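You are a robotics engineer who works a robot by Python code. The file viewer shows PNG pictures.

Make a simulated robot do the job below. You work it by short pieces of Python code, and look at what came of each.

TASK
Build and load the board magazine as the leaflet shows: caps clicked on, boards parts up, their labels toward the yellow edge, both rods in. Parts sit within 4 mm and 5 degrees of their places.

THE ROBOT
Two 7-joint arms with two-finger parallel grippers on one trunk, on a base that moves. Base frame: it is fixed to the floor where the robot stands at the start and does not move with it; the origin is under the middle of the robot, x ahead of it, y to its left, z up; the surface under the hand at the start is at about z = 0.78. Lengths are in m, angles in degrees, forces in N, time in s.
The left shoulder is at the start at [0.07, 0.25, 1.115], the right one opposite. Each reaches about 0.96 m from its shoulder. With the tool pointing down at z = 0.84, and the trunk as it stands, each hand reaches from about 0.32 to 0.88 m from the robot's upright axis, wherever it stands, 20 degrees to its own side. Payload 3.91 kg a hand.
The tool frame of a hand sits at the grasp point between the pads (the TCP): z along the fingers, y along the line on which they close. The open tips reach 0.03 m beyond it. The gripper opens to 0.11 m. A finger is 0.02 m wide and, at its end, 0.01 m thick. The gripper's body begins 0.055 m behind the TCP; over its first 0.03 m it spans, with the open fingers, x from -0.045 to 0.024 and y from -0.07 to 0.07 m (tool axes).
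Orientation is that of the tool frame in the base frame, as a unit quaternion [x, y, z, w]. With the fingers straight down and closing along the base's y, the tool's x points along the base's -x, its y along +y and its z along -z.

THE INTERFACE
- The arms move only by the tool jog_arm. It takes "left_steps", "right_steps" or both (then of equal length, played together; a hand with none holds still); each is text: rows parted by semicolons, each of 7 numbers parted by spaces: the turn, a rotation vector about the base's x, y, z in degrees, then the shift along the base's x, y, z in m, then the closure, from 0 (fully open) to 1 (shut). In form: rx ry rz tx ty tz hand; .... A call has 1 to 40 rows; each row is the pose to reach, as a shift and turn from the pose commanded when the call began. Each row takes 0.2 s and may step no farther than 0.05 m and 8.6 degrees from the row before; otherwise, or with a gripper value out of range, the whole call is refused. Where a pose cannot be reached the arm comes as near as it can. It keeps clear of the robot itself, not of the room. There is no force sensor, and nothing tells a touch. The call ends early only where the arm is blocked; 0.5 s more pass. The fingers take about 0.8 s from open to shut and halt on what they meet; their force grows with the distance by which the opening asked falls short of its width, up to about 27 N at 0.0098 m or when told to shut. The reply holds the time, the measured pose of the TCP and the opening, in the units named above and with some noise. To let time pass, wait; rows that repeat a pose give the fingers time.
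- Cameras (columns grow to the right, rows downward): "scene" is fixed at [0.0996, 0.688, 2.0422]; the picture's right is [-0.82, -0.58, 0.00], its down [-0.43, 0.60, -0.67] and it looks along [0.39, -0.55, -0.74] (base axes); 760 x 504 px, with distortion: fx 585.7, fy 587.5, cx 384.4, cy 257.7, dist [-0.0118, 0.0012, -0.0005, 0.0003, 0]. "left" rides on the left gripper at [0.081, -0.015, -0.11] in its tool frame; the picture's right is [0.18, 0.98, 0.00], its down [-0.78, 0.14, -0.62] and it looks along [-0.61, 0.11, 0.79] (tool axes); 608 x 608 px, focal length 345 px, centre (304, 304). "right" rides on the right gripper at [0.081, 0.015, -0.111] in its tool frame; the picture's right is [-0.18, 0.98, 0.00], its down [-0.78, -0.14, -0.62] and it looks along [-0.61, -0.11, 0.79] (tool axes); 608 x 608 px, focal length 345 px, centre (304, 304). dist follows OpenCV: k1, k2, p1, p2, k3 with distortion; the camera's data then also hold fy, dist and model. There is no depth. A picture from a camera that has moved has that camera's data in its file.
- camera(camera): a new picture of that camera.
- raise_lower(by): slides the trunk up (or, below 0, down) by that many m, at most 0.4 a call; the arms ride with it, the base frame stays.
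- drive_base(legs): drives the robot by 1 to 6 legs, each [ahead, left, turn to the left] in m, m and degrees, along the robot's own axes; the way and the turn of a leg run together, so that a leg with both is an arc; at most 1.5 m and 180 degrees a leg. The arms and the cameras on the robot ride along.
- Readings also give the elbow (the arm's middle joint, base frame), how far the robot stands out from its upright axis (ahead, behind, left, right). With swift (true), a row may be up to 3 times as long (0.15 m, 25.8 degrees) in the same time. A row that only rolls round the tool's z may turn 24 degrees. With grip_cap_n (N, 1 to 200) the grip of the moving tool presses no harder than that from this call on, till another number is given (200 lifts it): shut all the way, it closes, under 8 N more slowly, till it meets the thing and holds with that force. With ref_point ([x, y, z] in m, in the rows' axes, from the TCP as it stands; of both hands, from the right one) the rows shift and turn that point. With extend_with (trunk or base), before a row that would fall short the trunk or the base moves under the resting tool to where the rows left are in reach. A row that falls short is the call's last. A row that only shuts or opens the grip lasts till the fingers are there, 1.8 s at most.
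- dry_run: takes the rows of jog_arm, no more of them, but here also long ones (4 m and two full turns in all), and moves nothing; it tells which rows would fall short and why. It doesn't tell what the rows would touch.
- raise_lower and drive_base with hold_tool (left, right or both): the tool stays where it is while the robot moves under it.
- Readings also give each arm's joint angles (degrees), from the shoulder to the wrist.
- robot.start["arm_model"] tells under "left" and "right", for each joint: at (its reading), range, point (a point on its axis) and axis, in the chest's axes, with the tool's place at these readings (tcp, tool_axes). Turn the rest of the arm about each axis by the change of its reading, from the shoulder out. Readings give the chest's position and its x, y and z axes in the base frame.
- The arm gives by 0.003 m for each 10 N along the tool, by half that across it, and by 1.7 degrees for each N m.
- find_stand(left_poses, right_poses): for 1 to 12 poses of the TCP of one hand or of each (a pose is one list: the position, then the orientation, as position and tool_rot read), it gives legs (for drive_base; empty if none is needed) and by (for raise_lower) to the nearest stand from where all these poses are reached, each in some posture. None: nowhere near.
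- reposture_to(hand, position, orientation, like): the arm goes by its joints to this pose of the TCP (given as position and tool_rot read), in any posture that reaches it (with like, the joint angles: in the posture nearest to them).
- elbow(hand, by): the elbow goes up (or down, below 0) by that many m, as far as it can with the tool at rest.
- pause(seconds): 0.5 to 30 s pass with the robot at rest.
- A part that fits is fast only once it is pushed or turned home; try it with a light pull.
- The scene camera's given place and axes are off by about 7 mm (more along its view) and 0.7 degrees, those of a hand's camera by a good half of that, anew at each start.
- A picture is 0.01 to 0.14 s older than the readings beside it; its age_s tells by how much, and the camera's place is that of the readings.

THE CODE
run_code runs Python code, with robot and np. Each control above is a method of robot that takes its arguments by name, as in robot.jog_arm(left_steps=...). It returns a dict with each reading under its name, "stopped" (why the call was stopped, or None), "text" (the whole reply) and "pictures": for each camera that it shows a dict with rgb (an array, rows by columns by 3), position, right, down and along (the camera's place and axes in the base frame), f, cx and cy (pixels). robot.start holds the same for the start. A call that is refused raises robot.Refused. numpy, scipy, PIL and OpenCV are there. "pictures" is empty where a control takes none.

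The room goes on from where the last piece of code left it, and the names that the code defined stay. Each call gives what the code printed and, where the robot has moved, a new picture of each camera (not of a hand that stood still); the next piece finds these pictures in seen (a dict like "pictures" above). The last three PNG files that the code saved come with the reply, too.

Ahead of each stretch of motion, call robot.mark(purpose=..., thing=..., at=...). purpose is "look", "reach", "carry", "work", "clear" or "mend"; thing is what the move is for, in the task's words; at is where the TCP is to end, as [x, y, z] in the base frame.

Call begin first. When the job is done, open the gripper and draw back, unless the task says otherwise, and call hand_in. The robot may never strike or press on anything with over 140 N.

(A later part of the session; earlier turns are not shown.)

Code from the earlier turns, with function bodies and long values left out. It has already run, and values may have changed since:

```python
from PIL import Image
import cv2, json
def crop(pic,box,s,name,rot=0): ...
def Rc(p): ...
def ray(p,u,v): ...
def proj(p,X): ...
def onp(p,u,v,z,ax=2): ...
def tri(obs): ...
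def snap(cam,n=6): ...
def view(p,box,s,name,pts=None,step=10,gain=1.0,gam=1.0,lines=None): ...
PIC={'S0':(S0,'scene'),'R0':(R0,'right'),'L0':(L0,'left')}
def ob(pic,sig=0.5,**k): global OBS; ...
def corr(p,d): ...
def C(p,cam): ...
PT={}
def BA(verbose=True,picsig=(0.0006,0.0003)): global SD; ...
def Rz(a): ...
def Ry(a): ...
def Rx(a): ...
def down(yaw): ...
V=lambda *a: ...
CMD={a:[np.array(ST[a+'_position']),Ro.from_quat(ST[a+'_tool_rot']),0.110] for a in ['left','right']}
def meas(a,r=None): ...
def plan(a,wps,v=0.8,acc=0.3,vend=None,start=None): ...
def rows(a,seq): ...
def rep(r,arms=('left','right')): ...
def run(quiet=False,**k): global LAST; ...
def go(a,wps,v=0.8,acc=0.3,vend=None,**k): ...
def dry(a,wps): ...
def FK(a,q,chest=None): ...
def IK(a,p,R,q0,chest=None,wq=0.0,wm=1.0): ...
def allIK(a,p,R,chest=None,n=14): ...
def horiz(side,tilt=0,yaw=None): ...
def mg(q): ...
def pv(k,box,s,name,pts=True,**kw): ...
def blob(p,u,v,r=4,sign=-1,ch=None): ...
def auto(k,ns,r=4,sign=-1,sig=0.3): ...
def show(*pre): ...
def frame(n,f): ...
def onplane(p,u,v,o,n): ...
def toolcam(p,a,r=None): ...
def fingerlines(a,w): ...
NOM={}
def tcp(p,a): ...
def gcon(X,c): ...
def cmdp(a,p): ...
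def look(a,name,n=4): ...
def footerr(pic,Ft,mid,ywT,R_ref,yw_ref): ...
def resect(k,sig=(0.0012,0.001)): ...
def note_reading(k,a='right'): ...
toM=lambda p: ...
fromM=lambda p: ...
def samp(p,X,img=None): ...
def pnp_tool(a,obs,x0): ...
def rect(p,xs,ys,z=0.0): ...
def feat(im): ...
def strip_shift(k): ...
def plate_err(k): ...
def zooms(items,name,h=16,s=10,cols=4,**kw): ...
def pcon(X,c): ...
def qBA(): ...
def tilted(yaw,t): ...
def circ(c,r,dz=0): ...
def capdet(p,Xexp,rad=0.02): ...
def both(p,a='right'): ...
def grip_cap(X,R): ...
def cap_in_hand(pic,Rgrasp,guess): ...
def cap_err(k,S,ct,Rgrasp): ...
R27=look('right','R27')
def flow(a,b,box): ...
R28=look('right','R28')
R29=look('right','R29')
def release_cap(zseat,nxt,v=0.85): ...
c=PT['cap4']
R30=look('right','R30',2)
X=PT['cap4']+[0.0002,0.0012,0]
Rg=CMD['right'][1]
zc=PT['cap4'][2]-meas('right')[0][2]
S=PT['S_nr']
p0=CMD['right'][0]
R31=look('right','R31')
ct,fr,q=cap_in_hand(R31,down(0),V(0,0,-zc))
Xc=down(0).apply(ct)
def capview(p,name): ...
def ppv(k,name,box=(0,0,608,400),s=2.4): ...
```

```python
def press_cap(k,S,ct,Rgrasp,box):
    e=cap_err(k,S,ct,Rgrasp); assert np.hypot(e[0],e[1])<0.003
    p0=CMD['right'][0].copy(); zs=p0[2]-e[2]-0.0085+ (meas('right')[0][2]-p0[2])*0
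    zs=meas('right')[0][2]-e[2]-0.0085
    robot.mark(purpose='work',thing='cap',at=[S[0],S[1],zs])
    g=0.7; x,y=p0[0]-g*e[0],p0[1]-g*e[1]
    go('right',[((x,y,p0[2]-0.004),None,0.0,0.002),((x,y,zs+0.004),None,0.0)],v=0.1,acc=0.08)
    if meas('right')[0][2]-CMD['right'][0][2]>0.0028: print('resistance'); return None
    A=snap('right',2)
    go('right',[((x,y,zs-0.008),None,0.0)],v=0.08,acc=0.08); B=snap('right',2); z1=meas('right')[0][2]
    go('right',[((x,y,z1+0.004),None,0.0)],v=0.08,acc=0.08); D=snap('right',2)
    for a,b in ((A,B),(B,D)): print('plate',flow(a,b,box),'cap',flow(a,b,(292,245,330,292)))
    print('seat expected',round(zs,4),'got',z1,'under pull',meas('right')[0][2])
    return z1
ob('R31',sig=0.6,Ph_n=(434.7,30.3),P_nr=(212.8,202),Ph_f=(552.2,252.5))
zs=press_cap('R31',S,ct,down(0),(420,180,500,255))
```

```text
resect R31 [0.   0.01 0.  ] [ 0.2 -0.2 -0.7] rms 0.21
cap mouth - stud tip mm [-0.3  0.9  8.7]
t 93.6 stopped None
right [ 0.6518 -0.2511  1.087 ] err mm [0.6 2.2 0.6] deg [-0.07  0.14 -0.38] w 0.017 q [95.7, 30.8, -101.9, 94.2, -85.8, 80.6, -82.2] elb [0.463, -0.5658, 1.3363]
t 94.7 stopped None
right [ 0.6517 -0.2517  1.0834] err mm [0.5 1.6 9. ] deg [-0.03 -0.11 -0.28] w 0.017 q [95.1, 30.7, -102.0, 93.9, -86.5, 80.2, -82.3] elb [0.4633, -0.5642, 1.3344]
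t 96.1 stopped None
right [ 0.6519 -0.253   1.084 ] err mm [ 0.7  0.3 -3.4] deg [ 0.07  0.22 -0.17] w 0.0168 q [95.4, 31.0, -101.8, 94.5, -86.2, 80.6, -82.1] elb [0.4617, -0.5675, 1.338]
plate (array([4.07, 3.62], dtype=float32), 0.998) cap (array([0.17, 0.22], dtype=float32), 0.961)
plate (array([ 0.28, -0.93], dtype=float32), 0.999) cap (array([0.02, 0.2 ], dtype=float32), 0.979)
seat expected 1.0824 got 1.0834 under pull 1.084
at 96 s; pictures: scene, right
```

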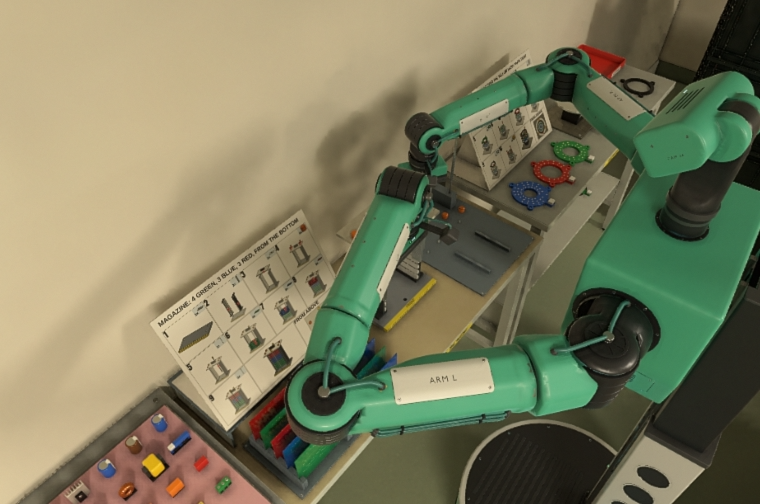

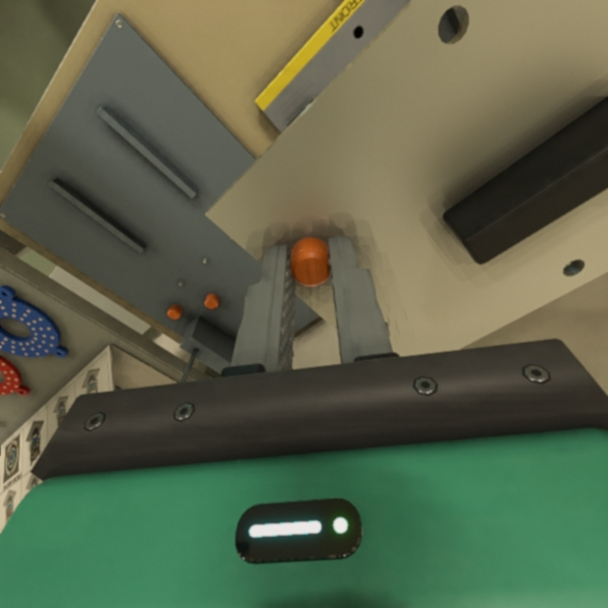

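```python
c=PT['cap2']; release_cap(1.0835,None)
p0=CMD['right'][0]; Rg=tilted(-45,15); print(Rg.apply([0,0,1]))
pg=c-[0,0,0.0098]-Rg.apply([0,0,0.03])
robot.mark(purpose='reach',thing='cap',at=list(pg))
wps=[((p0[0],p0[1],1.135),None,0.036,0.03),((0.675,-0.46,1.13),Rg,None,0.06),(pg+[0,0,0.12],None,None,0.05),(pg+[0,0,0.023],None,None)]
dry('right',wps)
go('right',wps,v=0.85,acc=0.25,vend=0.12)
R32=look('right','R32',2); X,fr=capdet(both(R32),c); print(X,fr,(X-c)*1000)
pv('R32',(200,150,420,330),4,'a.png',gam=0.8,lines=fingerlines('right',0.036))
```

```text
[ 0.183  -0.183  -0.9659]
every row is in reach
t 101.0 stopped None
right [ 0.7083 -0.5036  0.841 ] err mm [ 1.6  1.3 -1.1] deg [0.16 0.15 0.2 ] w 0.036 q [77.2, 42.4, -113.4, 75.8, -110.1, 55.6, -89.1] elb [0.4078, -0.6352, 1.2308]
R32 camTCP [ 0.7073 -0.5064  0.8421] -cmd mm [ 0.6 -1.5 -0. ] deg [0.06 0.2  0.18] age 0.019
[ 0.7135 -0.5105  0.7999] 0.962081477301378 [ 1.2883 -0.0945  0.    ]
at 101 s; pictures: scene, right, a.png
```

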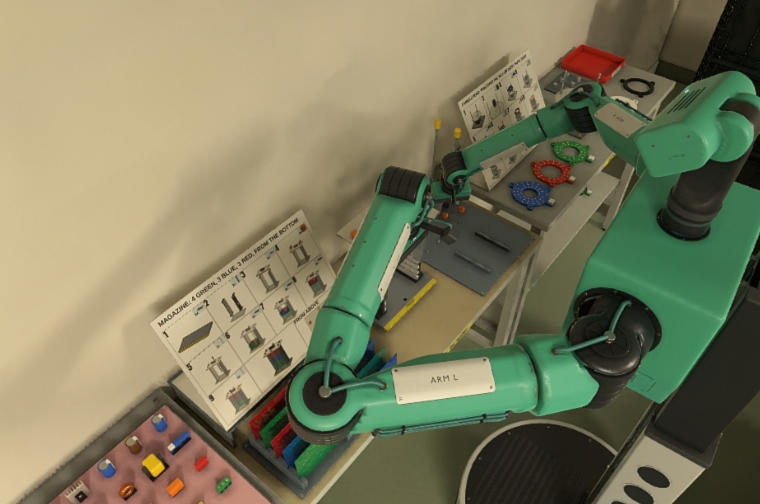

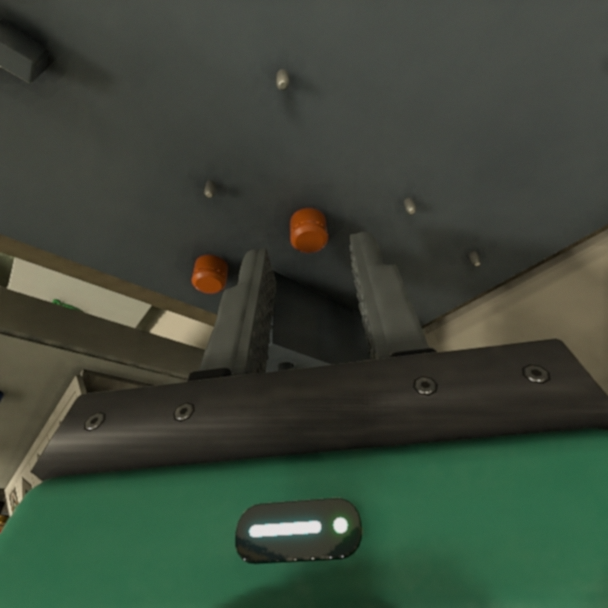

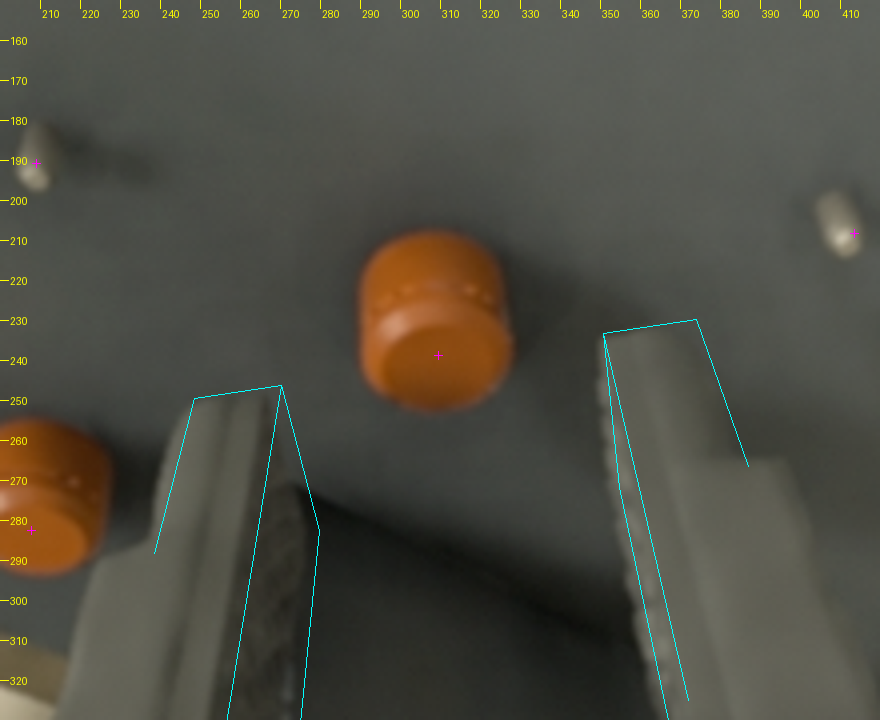

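```python
grip_cap(c+[0,0,0.001],Rg)
g0=Rg.inv().apply(c-pg); zc=c[2]-meas('right')[0][2]; g0=Rg.inv().apply([*(c-pg)[:2],zc])
S=PT['S_fr']; Pt=S+[0,0,0.015+0.0085]-Rg.apply(g0)+[0,0.0005,0]
robot.mark(purpose='carry',thing='cap',at=list(Pt-[0,0,0.017]))
p0=CMD['right'][0]
go('right',[(p0+[0,0,0.04],None,0.0,0.02),((0.70,-0.43,1.125),None,0.0,0.06),(Pt+[0,0,0.032],None,0.0,0.025),(Pt,None,0.0)],v=0.85,acc=0.25,vend=0.08)
R33=look('right','R33')
ct,fr,q=cap_in_hand(R33,Rg,g0); print('cap in tool',ct,g0,fr)
Xc=Rg.apply(ct)
capview(R33,'a.png'); ppv('R33','b.png')
```

```text
t 102.4 stopped None
right [ 0.7063 -0.5045  0.8171] err mm [-0.4  0.4 -2. ] deg [-0.31  0.22  0.15] w 0.0168 q [74.9, 40.9, -113.6, 73.2, -111.0, 53.8, -88.8] elb [0.4081, -0.6266, 1.2174]
t 106.6 stopped None
right [ 0.7058 -0.2505  1.0965] err mm [ 0.7  0.7 -0.8] deg [0.12 0.02 0.05] w 0.0168 q [97.7, 24.8, -104.7, 88.3, -97.0, 83.2, -71.0] elb [0.4744, -0.5297, 1.3526]
R33 camTCP [ 0.7072 -0.2525  1.0962] -cmd mm [ 2.1 -1.3 -1. ] deg [0.25 0.1  0.23] age 0.027
cap in tool [-0.0037  0.      0.0188] [-0.0031  0.      0.0186] 0.8994841702054478
{'P_nr': array([ 49.6, 134.5]), 'Ph_f': array([515.7, 121.6]), 'Ph_fr': array([304.1, 230.7]), 'Ph_nr': array([188.3, 162.2]), 'S_fr': array([306.2, 242.2]), 'S_nr': array([186.3, 172.6])}
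at 107 s; pictures: scene, right, a.png, b.png
```

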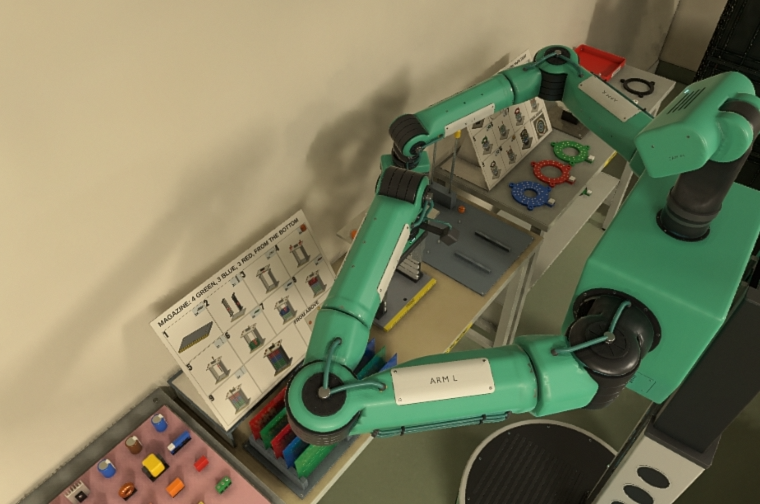

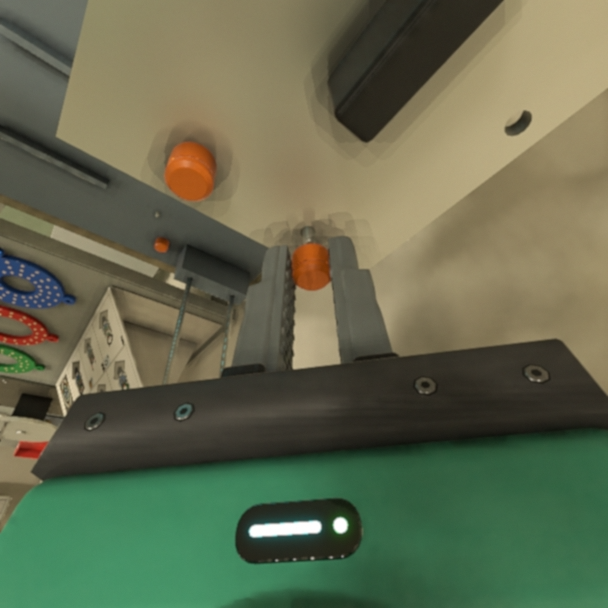

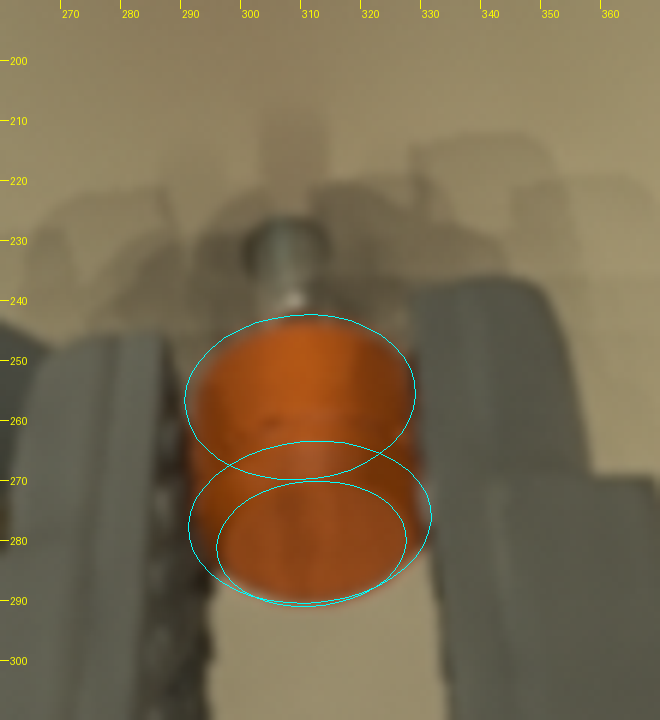

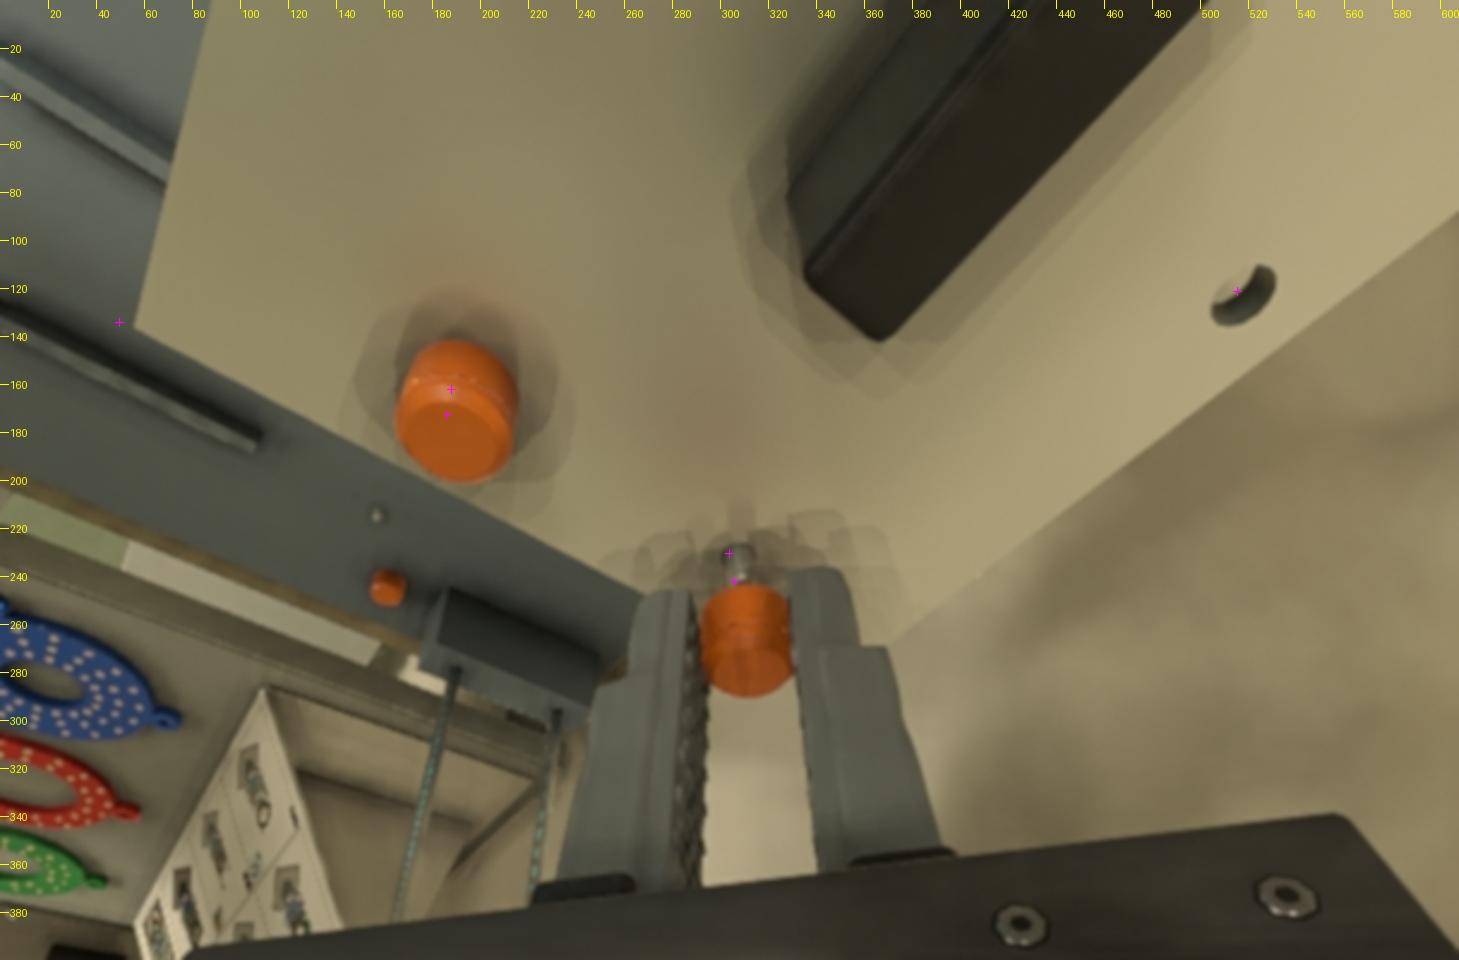

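```python
ob('R33',sig=0.6,Ph_fr=(307.5,231.7),P_nr=(55.5,136.3),Ph_f=(518,122.5))
resect_=resect
def resect(k,sig=(0.001,0.002)): return resect_(k,sig)
zs=press_cap('R33',(S+PT['Ph_fr']+[0,0,0.0085])/2,ct,Rg,(320,90,410,160))
```

```text
resect R33 [ 0.   -0.01  0.02] [-1.5 -0.1 -0.9] rms 0.31
cap mouth - stud tip mm [ 1.1 -1.2  7.8]
t 107.7 stopped None
right [ 0.7035 -0.2495  1.0838] err mm [-0.8  0.9 -0.4] deg [0.12 0.02 0.05] w 0.0168 q [96.8, 24.5, -105.1, 88.4, -97.9, 82.4, -70.3] elb [0.4772, -0.5266, 1.3463]
t 108.7 stopped None
right [ 0.7046 -0.2509  1.0803] err mm [ 0.3 -0.5  8.1] deg [-0.01 -0.54  0.2 ] w 0.0168 q [96.4, 24.4, -105.3, 88.3, -98.7, 82.0, -70.0] elb [0.4792, -0.5264, 1.3419]
t 109.8 stopped None
right [ 0.7044 -0.2493  1.0808] err mm [ 0.1  1.1 -3.5] deg [0.3  0.21 0.2 ] w 0.0168 q [96.5, 24.6, -105.0, 88.3, -97.9, 82.3, -70.6] elb [0.478, -0.5316, 1.3452]
plate (array([1.62, 6.06], dtype=float32), 0.996) cap (array([-0.01, -0.  ], dtype=float32), 0.977)
plate (array([-0.54, -2.73], dtype=float32), 0.997) cap (array([-0.08,  0.04], dtype=float32), 0.997)
seat expected 1.0802 got 1.0803 under pull 1.0808
at 110 s; pictures: scene, right
```

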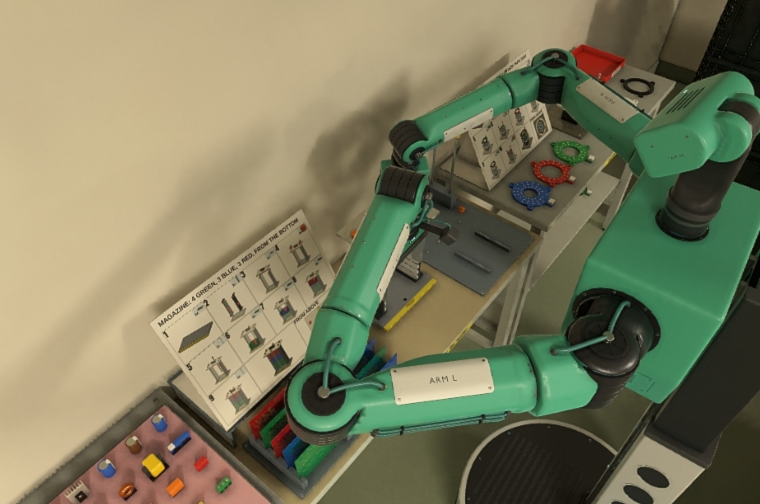

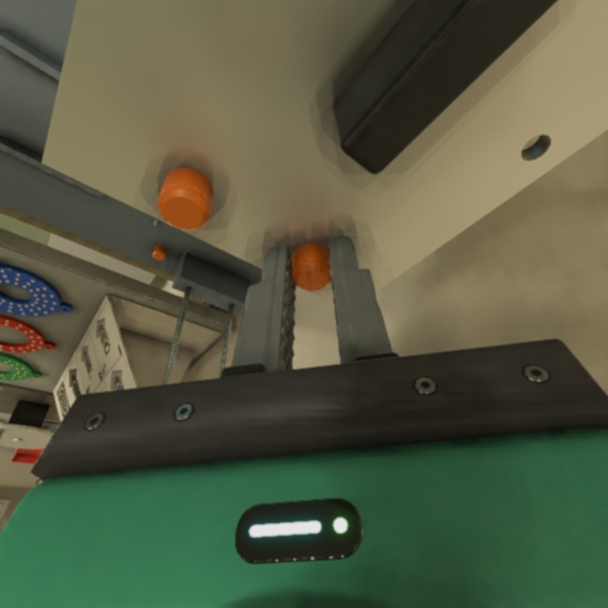

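```python
c=PT['cap1']; release_cap(1.0805,None)
p0=CMD['right'][0]; Rg=tilted(0,20)
pg=c-[0,0,0.009]-Rg.apply([0,0,0.03])
robot.mark(purpose='reach',thing='cap',at=list(pg))
wps=[((p0[0],p0[1],1.13),None,0.036,0.03),((0.635,-0.48,1.11),tilted(-10,20),None,0.07),(pg+[-0.025,0,0.13],Rg,None,0.05),(pg+[0,0,0.045],None,None,0.01),(pg+[0,0,0.023],None,None)]
dry('right',wps)
go('right',wps,v=0.85,acc=0.25,vend=0.12)
R34=look('right','R34',2); X,fr=capdet(both(R34),c); print(X,fr,(X-c)*1000)
pv('R34',(200,150,420,330),4,'a.png',gam=0.8,lines=fingerlines('right',0.036))
```

```text
every row is in reach
t 116.1 stopped None
right [ 0.6745 -0.5649  0.8421] err mm [0.3 1.6 0.1] deg [0.   0.08 0.  ] w 0.0367 q [78.4, 55.5, -117.3, 83.5, -110.4, 36.4, -137.0] elb [0.3451, -0.6954, 1.2508]
R34 camTCP [ 0.6744 -0.5676  0.8427] -cmd mm [ 0.2 -1.   0.7] deg [0.17 0.03 0.16] age 0.02
[ 0.6861 -0.5656  0.7998] 1.0279642423567814 [1.6552 0.9443 0.    ]
at 116 s; pictures: scene, right, a.png
```

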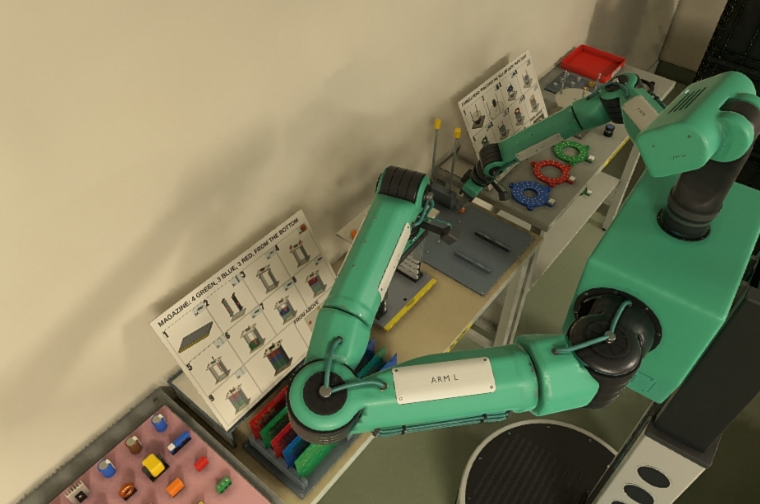

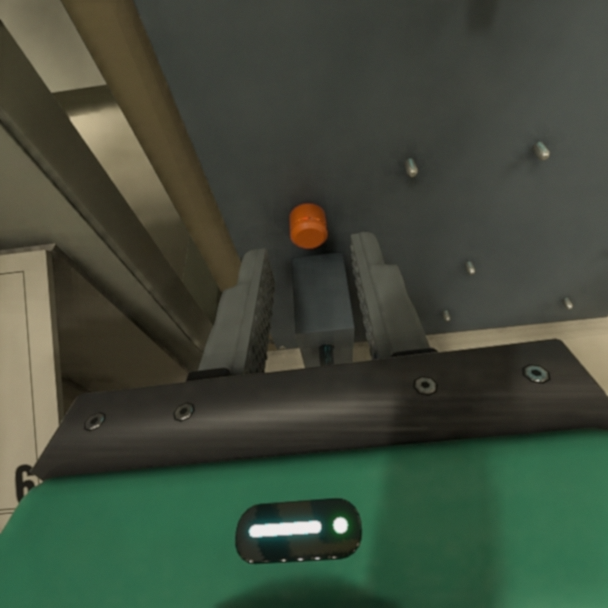

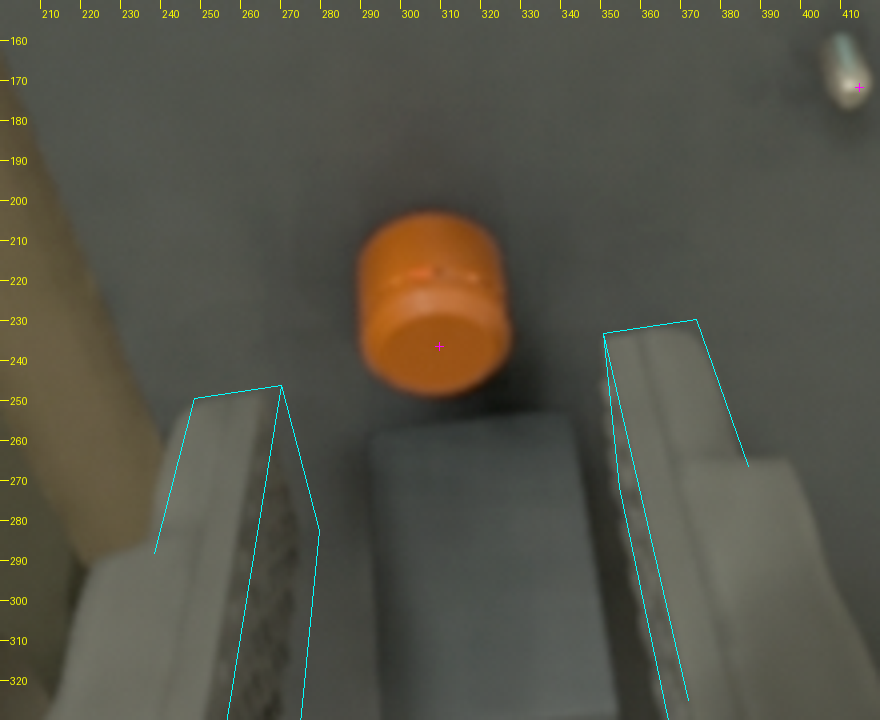

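```python
grip_cap(c+[0.0005,0,0.0018],Rg)
zc=c[2]-meas('right')[0][2]; g0=Rg.inv().apply([*(c-pg)[:2],zc])
Rp_=tilted(22,20)
S=PT['S_nl']; Pt=S+[0,0,0.015+0.0085]-Rp_.apply(g0)+[0,0.001,0]
robot.mark(purpose='carry',thing='cap',at=list(Pt-[0,0,0.017]))
p0=CMD['right'][0]
wps=[(p0+[0,0,0.03],None,0.0,0.015),((0.635,-0.51,0.98),None,0.0,0.05),((0.625,-0.39,1.135),tilted(5,20),0.0,0.06),(Pt+[0,0,0.035],Rp_,0.0,0.025),(Pt,None,0.0)]
dry('right',wps)
go('right',wps,v=0.85,acc=0.25,vend=0.08)
R35=look('right','R35')
ct,fr,q=cap_in_hand(R35,Rg,g0); print('cap in tool',ct,g0,fr)
Xc=Rg.apply(ct)
capview(R35,'a.png'); ppv('R35','b.png')
```

```text
t 117.5 stopped None
right [ 0.6745 -0.5651  0.8199] err mm [-0.2  1.4  0.9] deg [0.   0.08 0.  ] w 0.0169 q [75.8, 53.8, -117.2, 80.7, -111.1, 34.1, -136.5] elb [0.3505, -0.6922, 1.2338]
every row is in reach
t 123.4 stopped None
right [ 0.6528 -0.0767  1.0998] err mm [ 0.6  0.1 -0.3] deg [ 0.1   0.08 -0.09] w 0.0169 q [97.1, 13.6, -103.0, 94.2, -102.1, 68.0, -117.3] elb [0.4991, -0.4553, 1.3575]
R35 camTCP [ 0.6541 -0.0776  1.1017] -cmd mm [ 1.9 -0.8  1.5] deg [-0.03  0.04 -0.05] age 0.036
cap in tool [-0.0046  0.0002  0.0231] [-0.0028  0.      0.0224] 0.8975668672259088
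{'P_fl': array([293.4, 323.2]), 'P_nl': array([384. , 141.9]), 'Ph_f': array([131.1, 298.4]), 'Ph_fl': array([279.9, 285.6]), 'Ph_n': array([ 84.2, 108.9]), 'Ph_nl': array([305.6, 216.1]), 'S_fl': array([281.2, 297.9]), 'S_nl': array([308.3, 230.8])}
at 123 s; pictures: scene, right, a.png, b.png
```

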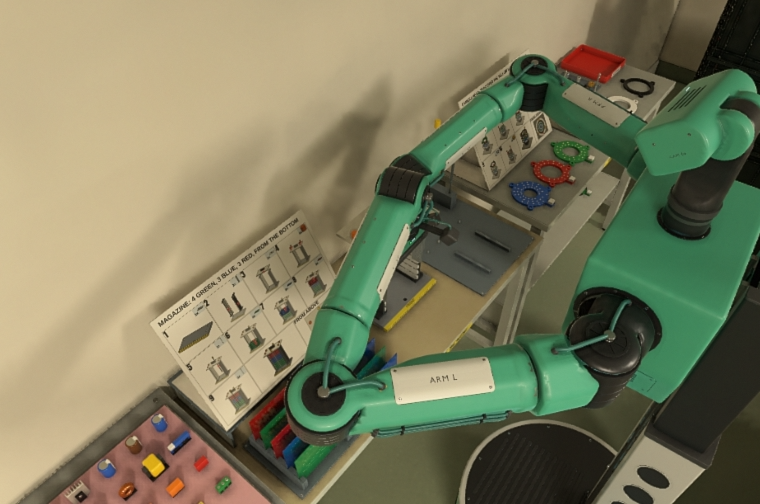

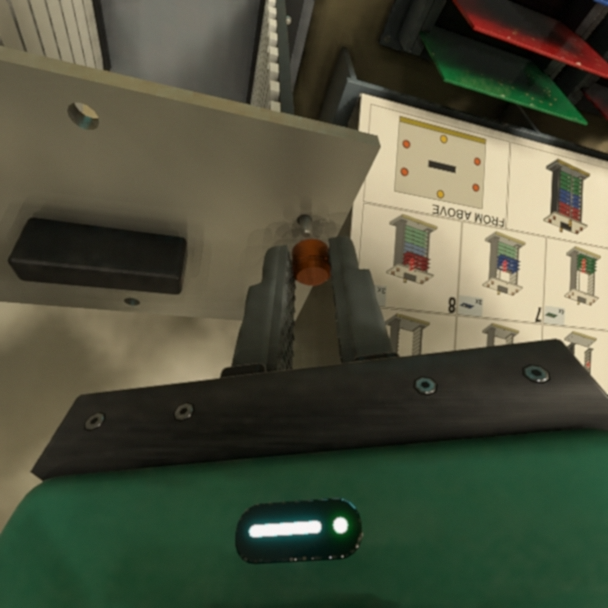

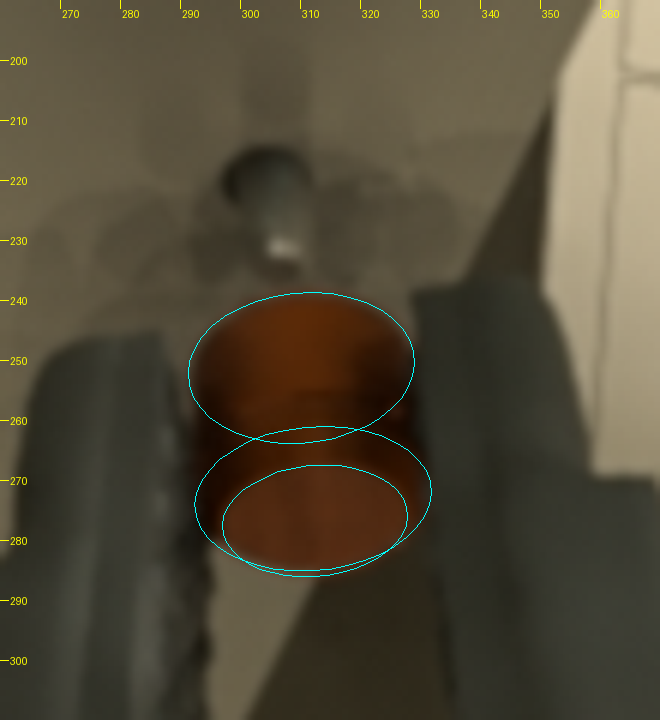

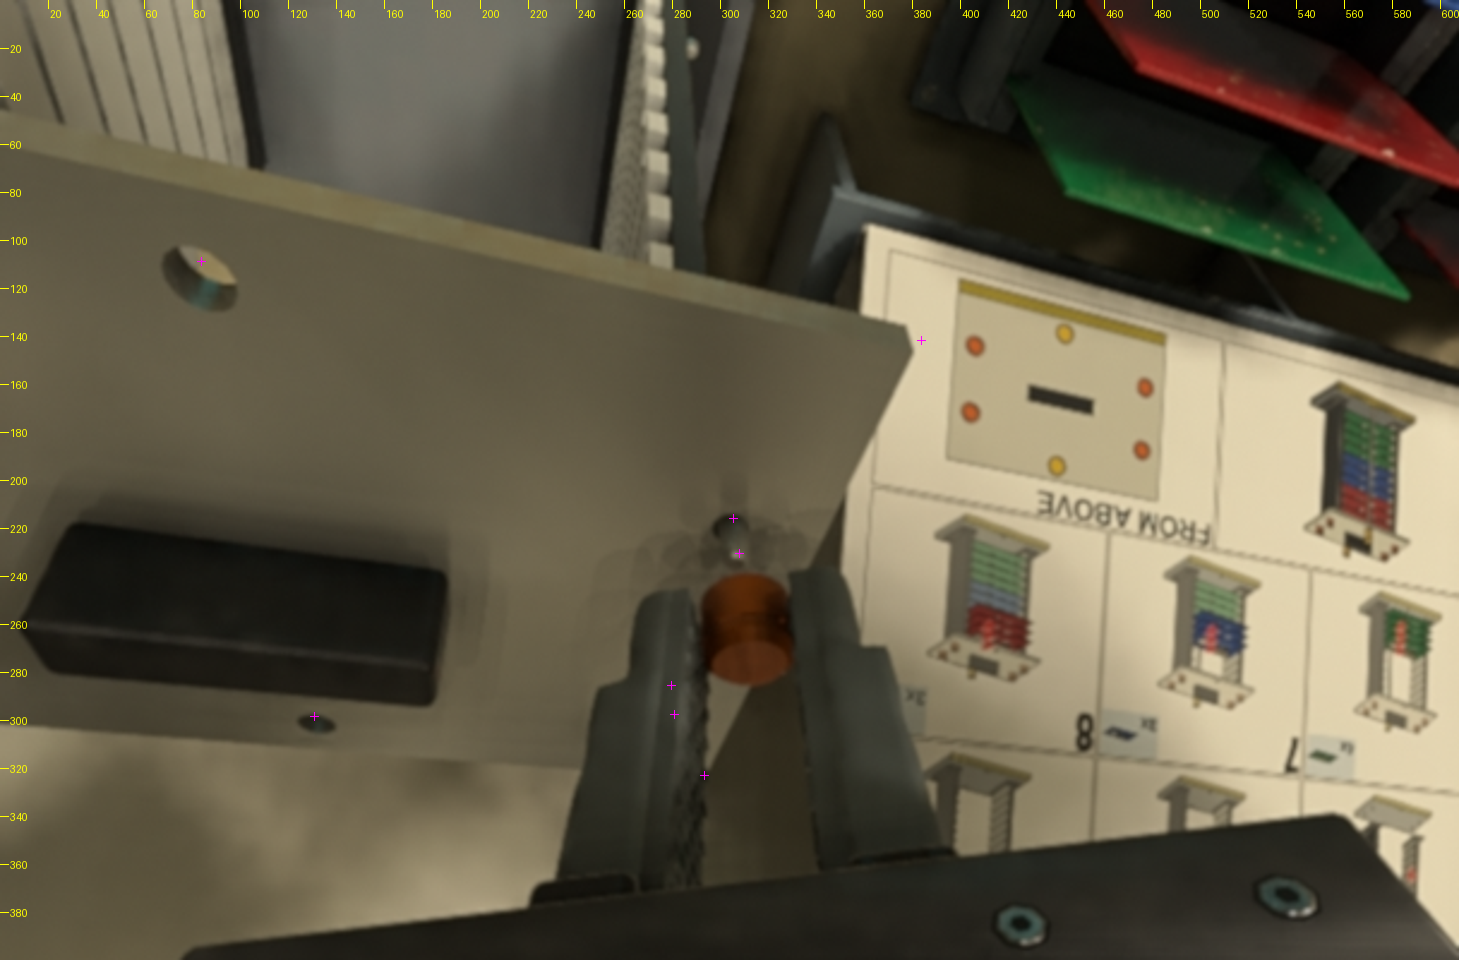

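```python
ob('R35',sig=0.6,Ph_n=(83.3,115.8),P_nl=(380.5,146),Ph_f=(131.8,301.3),Ph_nl=(304.3,220),S_nl=(307.8,234))
d=ct-C(NOM['right'],'right')['position']; ct2=ct-d/np.linalg.norm(d)*0.0008
zs=press_cap('R35',S,ct2,Rg,(120,215,200,310))
```

```text
resect R35 [ 0.   -0.04  0.07] [ 0.8 -1.5 -1. ] rms 0.67
cap mouth - stud tip mm [1.2 1.3 9.8]
t 124.7 stopped None
right [ 0.6516 -0.0785  1.0858] err mm [ 0.3 -0.8  0.3] deg [ 0.03 -0.05 -0.22] w 0.0169 q [96.0, 13.7, -103.8, 94.5, -103.6, 67.0, -116.6] elb [0.5004, -0.4564, 1.3474]
t 125.8 stopped None
right [ 0.6515 -0.0767  1.0818] err mm [0.2 1.  8.3] deg [ 0.39 -0.81 -0.08] w 0.0169 q [95.6, 13.6, -104.2, 94.5, -104.9, 66.4, -116.0] elb [0.4998, -0.4543, 1.3465]
t 126.9 stopped None
right [ 0.6526 -0.0767  1.0824] err mm [ 1.3  1.  -3.4] deg [0.04 0.18 0.14] w 0.0169 q [95.7, 13.6, -103.9, 94.3, -103.6, 67.0, -117.0] elb [0.502, -0.4551, 1.3474]
plate (array([-1.97,  5.65], dtype=float32), 0.999) cap (array([0.07, 0.19], dtype=float32), 0.989)
plate (array([ 0.13, -0.41], dtype=float32), 0.993) cap (array([0.06, 0.05], dtype=float32), 0.997)
seat expected 1.0815 got 1.0818 under pull 1.0824
at 127 s; pictures: scene, right
```

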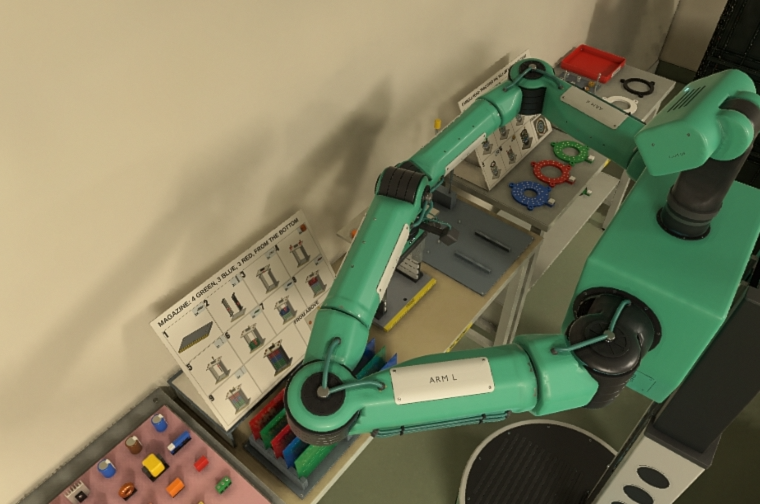

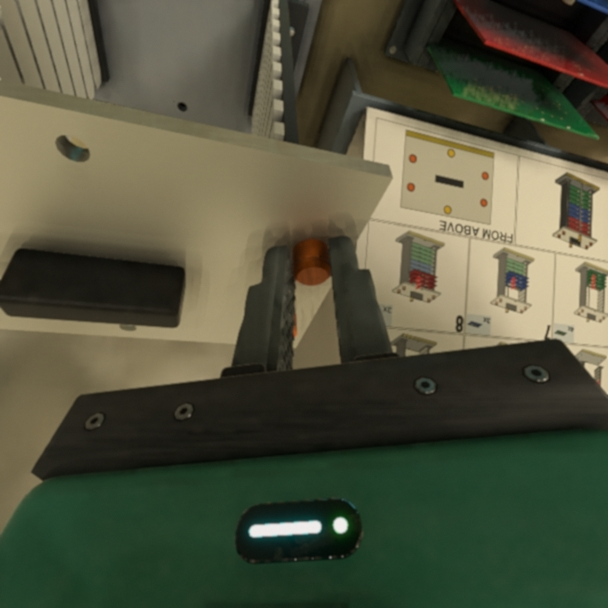

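```python
release_cap(1.082,None)
p0=CMD['right'][0]; c=PT['rod1']
robot.mark(purpose='reach',thing='rear rod',at=[c[0],c[1],1.081])
wps=[((p0[0],p0[1],1.145),None,0.036,0.03),((0.67,-0.26,1.17),tilted(5,8),None,0.05)]
go('right',wps+[((c[0]-0.003,c[1]+0.005,1.16),down(-5),0.04,0.03),((c[0],c[1],1.118),None,None)],v=0.85,acc=0.25,vend=0.12)
R36=look('right','R36')
pv('R36',(200,20,420,370),3.5,'a.png',gam=0.8,lines=fingerlines('right',0.04))
r9=C(resect('R9'),'right'); r24=C(resect('R32'),'right') if False else None
print('room wall',[onp(r9,*uv,0.781) for uv in [(350,200),(500,184),(600,172)]])
```

```text
t 132.5 stopped None
right [ 0.7294 -0.5688  1.118 ] err mm [-0.8 -0.1  0. ] deg [0.23 0.1  0.19] w 0.0398 q [98.2, 51.2, -103.9, 72.6, -82.8, 84.2, -154.8] elb [0.3718, -0.6799, 1.3455]
R36 camTCP [ 0.7288 -0.5711  1.1185] -cmd mm [-1.4 -2.4  0.5] deg [0.11 0.14 0.23] age 0.026
resect R9 [-0.01 -0.01  0.01] [ 0.9 -1.4 -0.7] rms 0.21
room wall [array([ 0.8587, -0.4357,  0.781 ]), array([ 0.8802, -0.2652,  0.781 ]), array([ 0.8923, -0.1574,  0.781 ])]
at 133 s; pictures: scene, right, a.png
```

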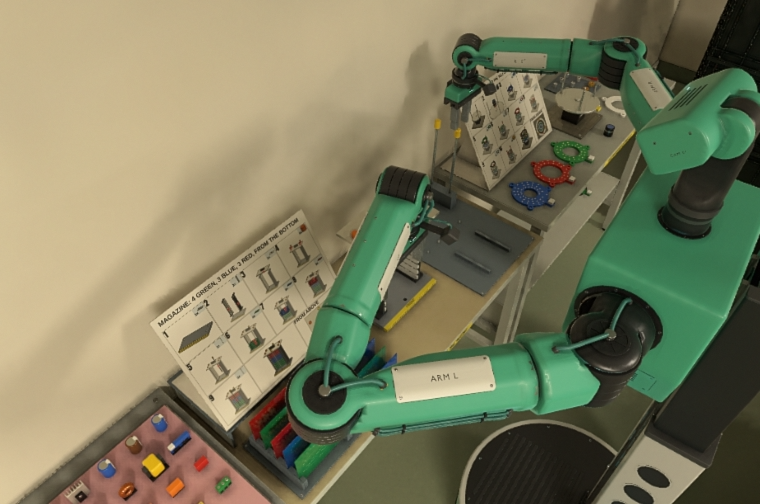

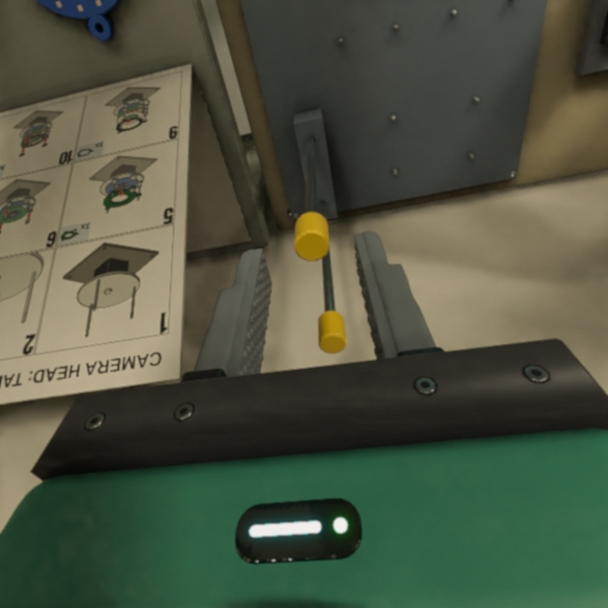

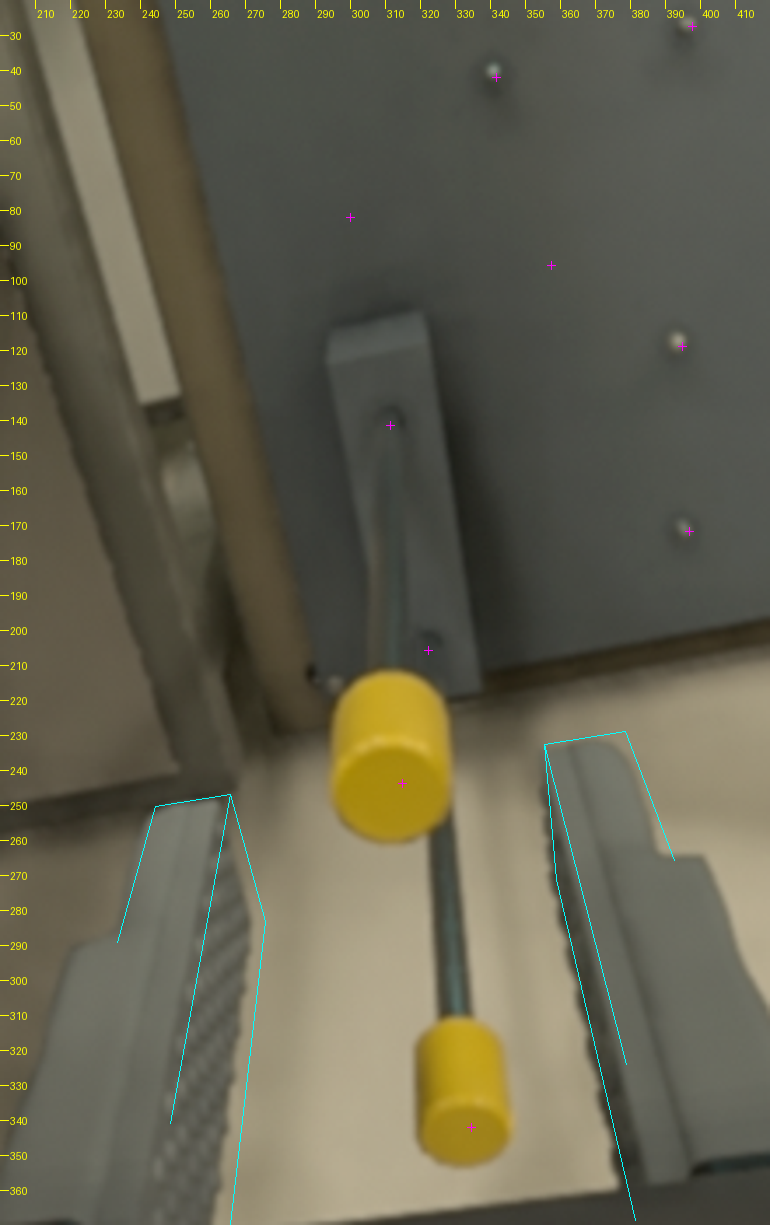

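```python
auto('R36',['cp1','cp2','w2pn','w2pf','w1pn','w1pf'],3,1)
ob('R36',rod1=(311.8,245.5),rod2=(333,343.3))
qBA(); show('rod')
r36=C(resect('R36'),'right'); c=PT['rod1']
for L in (0.02,0.024,0.028): print(L,proj(r36,circ(c+[0.0005,0,0],0.0085,-L))[:,1].min(),proj(r36,circ(c,0.0085,-0.001))[:,1].max(),np.ptp(proj(r36,circ(c,0.0085,-0.001))[:,0]))
print('head - hand',(c-tcp(resect('R36'),'right')[0])*1000)
```

```text
R36 cp1 (np.float64(341.06), np.float64(40.16)) [-0.8 -1.9]
R36 cp2 (np.float64(396.68), np.float64(26.41)) [-1.1 -1.2]
R36 w2pn (np.float64(393.82), np.float64(117.29)) [-1.1 -1.6]
R36 w2pf (np.float64(395.55), np.float64(170.91)) [-1.5 -1. ]
R36 w1pn (np.float64(477.06), np.float64(99.1)) [-1.2 -1.3]
R36 w1pf (np.float64(471.76), np.float64(155.68)) [-1.2 -1. ]
scene [ 0.5  -0.   -0.41] [ 5.1  0.7 -3. ] sd [0.14 0.13 0.09] [3.6 4.  2.8]
left [ 0.19 -0.59 -0.08] [-0.8  2.3  1.9] sd [0.1  0.1  0.07] [1.  1.  1.3]
right [-0.01  0.12 -0.27] [-3.3 -1.2  1.9] sd [0.07 0.06 0.06] [0.4 0.8 1. ]
L0 rms 0.23 [('bc_nl', array([-0.4,  1.2]))]
R3 rms 0.37 [('w2tnr', array([ 1.4, -0.7]))]
rod1 [ 0.7304 -0.5692  1.0715] [0.6 0.7 1.4]
rod1b [ 0.7359 -0.568   0.834 ] [0.6 0.8 1.7]
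rod2 [ 0.8001 -0.5732  1.0716] [0.8 0.7 1.4]
rod2b [ 0.8075 -0.5724  0.834 ] [0.9 0.8 1.7]
resect R36 [-0.12  0.05  0.04] [ 1.  -0.6  1.1] rms 0.31
0.02 213.18715515011377 258.4129473464148 33.74418785187737
0.024 210.1742461368288 258.4129473464148 33.74418785187737
0.028 207.2615386725908 258.4129473464148 33.74418785187737
resect R36 [-0.12  0.05  0.04] [ 1.  -0.6  1.1] rms 0.31
head - hand [  0.8715   0.9831 -45.9112]
at 133 s; pictures: none, as the robot has not moved
```

```python
c=PT['rod1']; Rg=Rx(0.3)*Ry(-1.3)*down(-5)
pg=c-Rg.apply([0,0,0.0115])+[0,0.0005,0]
s=plan('right',[(pg,Rg,0.034)],v=0.4,acc=0.2); run(right=s+[(pg,Rg,0.0)])
R37=look('right','R37',2); zgrip=meas('right')[0][2]
H=PT['Ph_f']; up=-Rg.apply([0,0,1])
robot.mark(purpose='carry',thing='rear rod',at=[H[0],H[1],1.083])
wps=[(pg+0.08*up,None,0.0,0.03),((0.735,-0.45,1.38),down(-4),0.0,0.07),((H[0],H[1],1.385),down(-3.3),0.0,0.02),((H[0],H[1]+0.0008,1.36),None,0.0)]
dry('right',wps)
```

```text
t 134.2 stopped None
right [ 0.7295 -0.5681  1.0837] err mm [-0.6  0.6  0.7] deg [0.1  0.02 0.08] w 0.0172 q [95.1, 51.6, -103.9, 73.4, -84.4, 79.8, -154.3] elb [0.373, -0.6803, 1.3326]
R37 camTCP [ 0.73   -0.5698  1.0825] -cmd mm [-0.2 -1.  -0.5] deg [ 0.01 -0.05  0.3 ] age 0.034
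every row is in reach
at 134 s; pictures: scene, right
```

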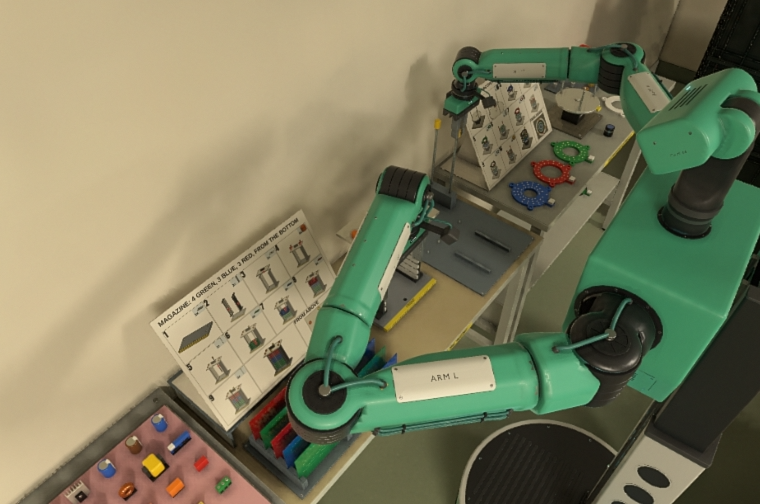

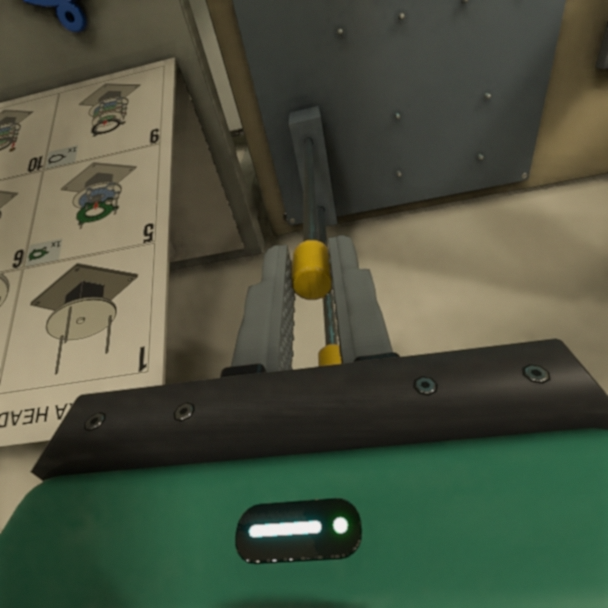

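```python
go('right',wps,v=0.8,acc=0.15,vend=0.08)
R38=look('right','R38'); S1=snap('scene',4)
ppv('R38','b.png',(130,0,500,330),3.6)
view(S1,(300,40,480,260),5,'a.png')
```

```text
t 139.8 stopped None
right [ 0.7478 -0.1685  1.3601] err mm [1.1 0.5 0.1] deg [ 0.01  0.34 -0.37] w 0.0172 q [113.3, 7.6, -95.1, 52.0, -70.4, 102.6, -131.0] elb [0.4739, -0.4136, 1.466]
R38 camTCP [ 0.7485 -0.1688  1.3597] -cmd mm [ 1.8  0.2 -0.3] deg [-0.02  0.31 -0.15] age 0.036
{'P_fl': array([407.4, 123.1]), 'Ph_f': array([306.1, 129.1]), 'Ph_fl': array([387.3,  78. ]), 'Ph_fr': array([219.1, 114.1]), 'Ph_nl': array([385. ,   1.8]), 'Ph_nr': array([198.9,  46.1]), 'S_fl': array([389.9,  80.4]), 'S_fr': array([217.9, 115.9]), 'S_nl': array([388.2,   2.7]), 'S_nr': array([197.7,  46.5])}
at 140 s; pictures: scene, right, b.png, a.png
```

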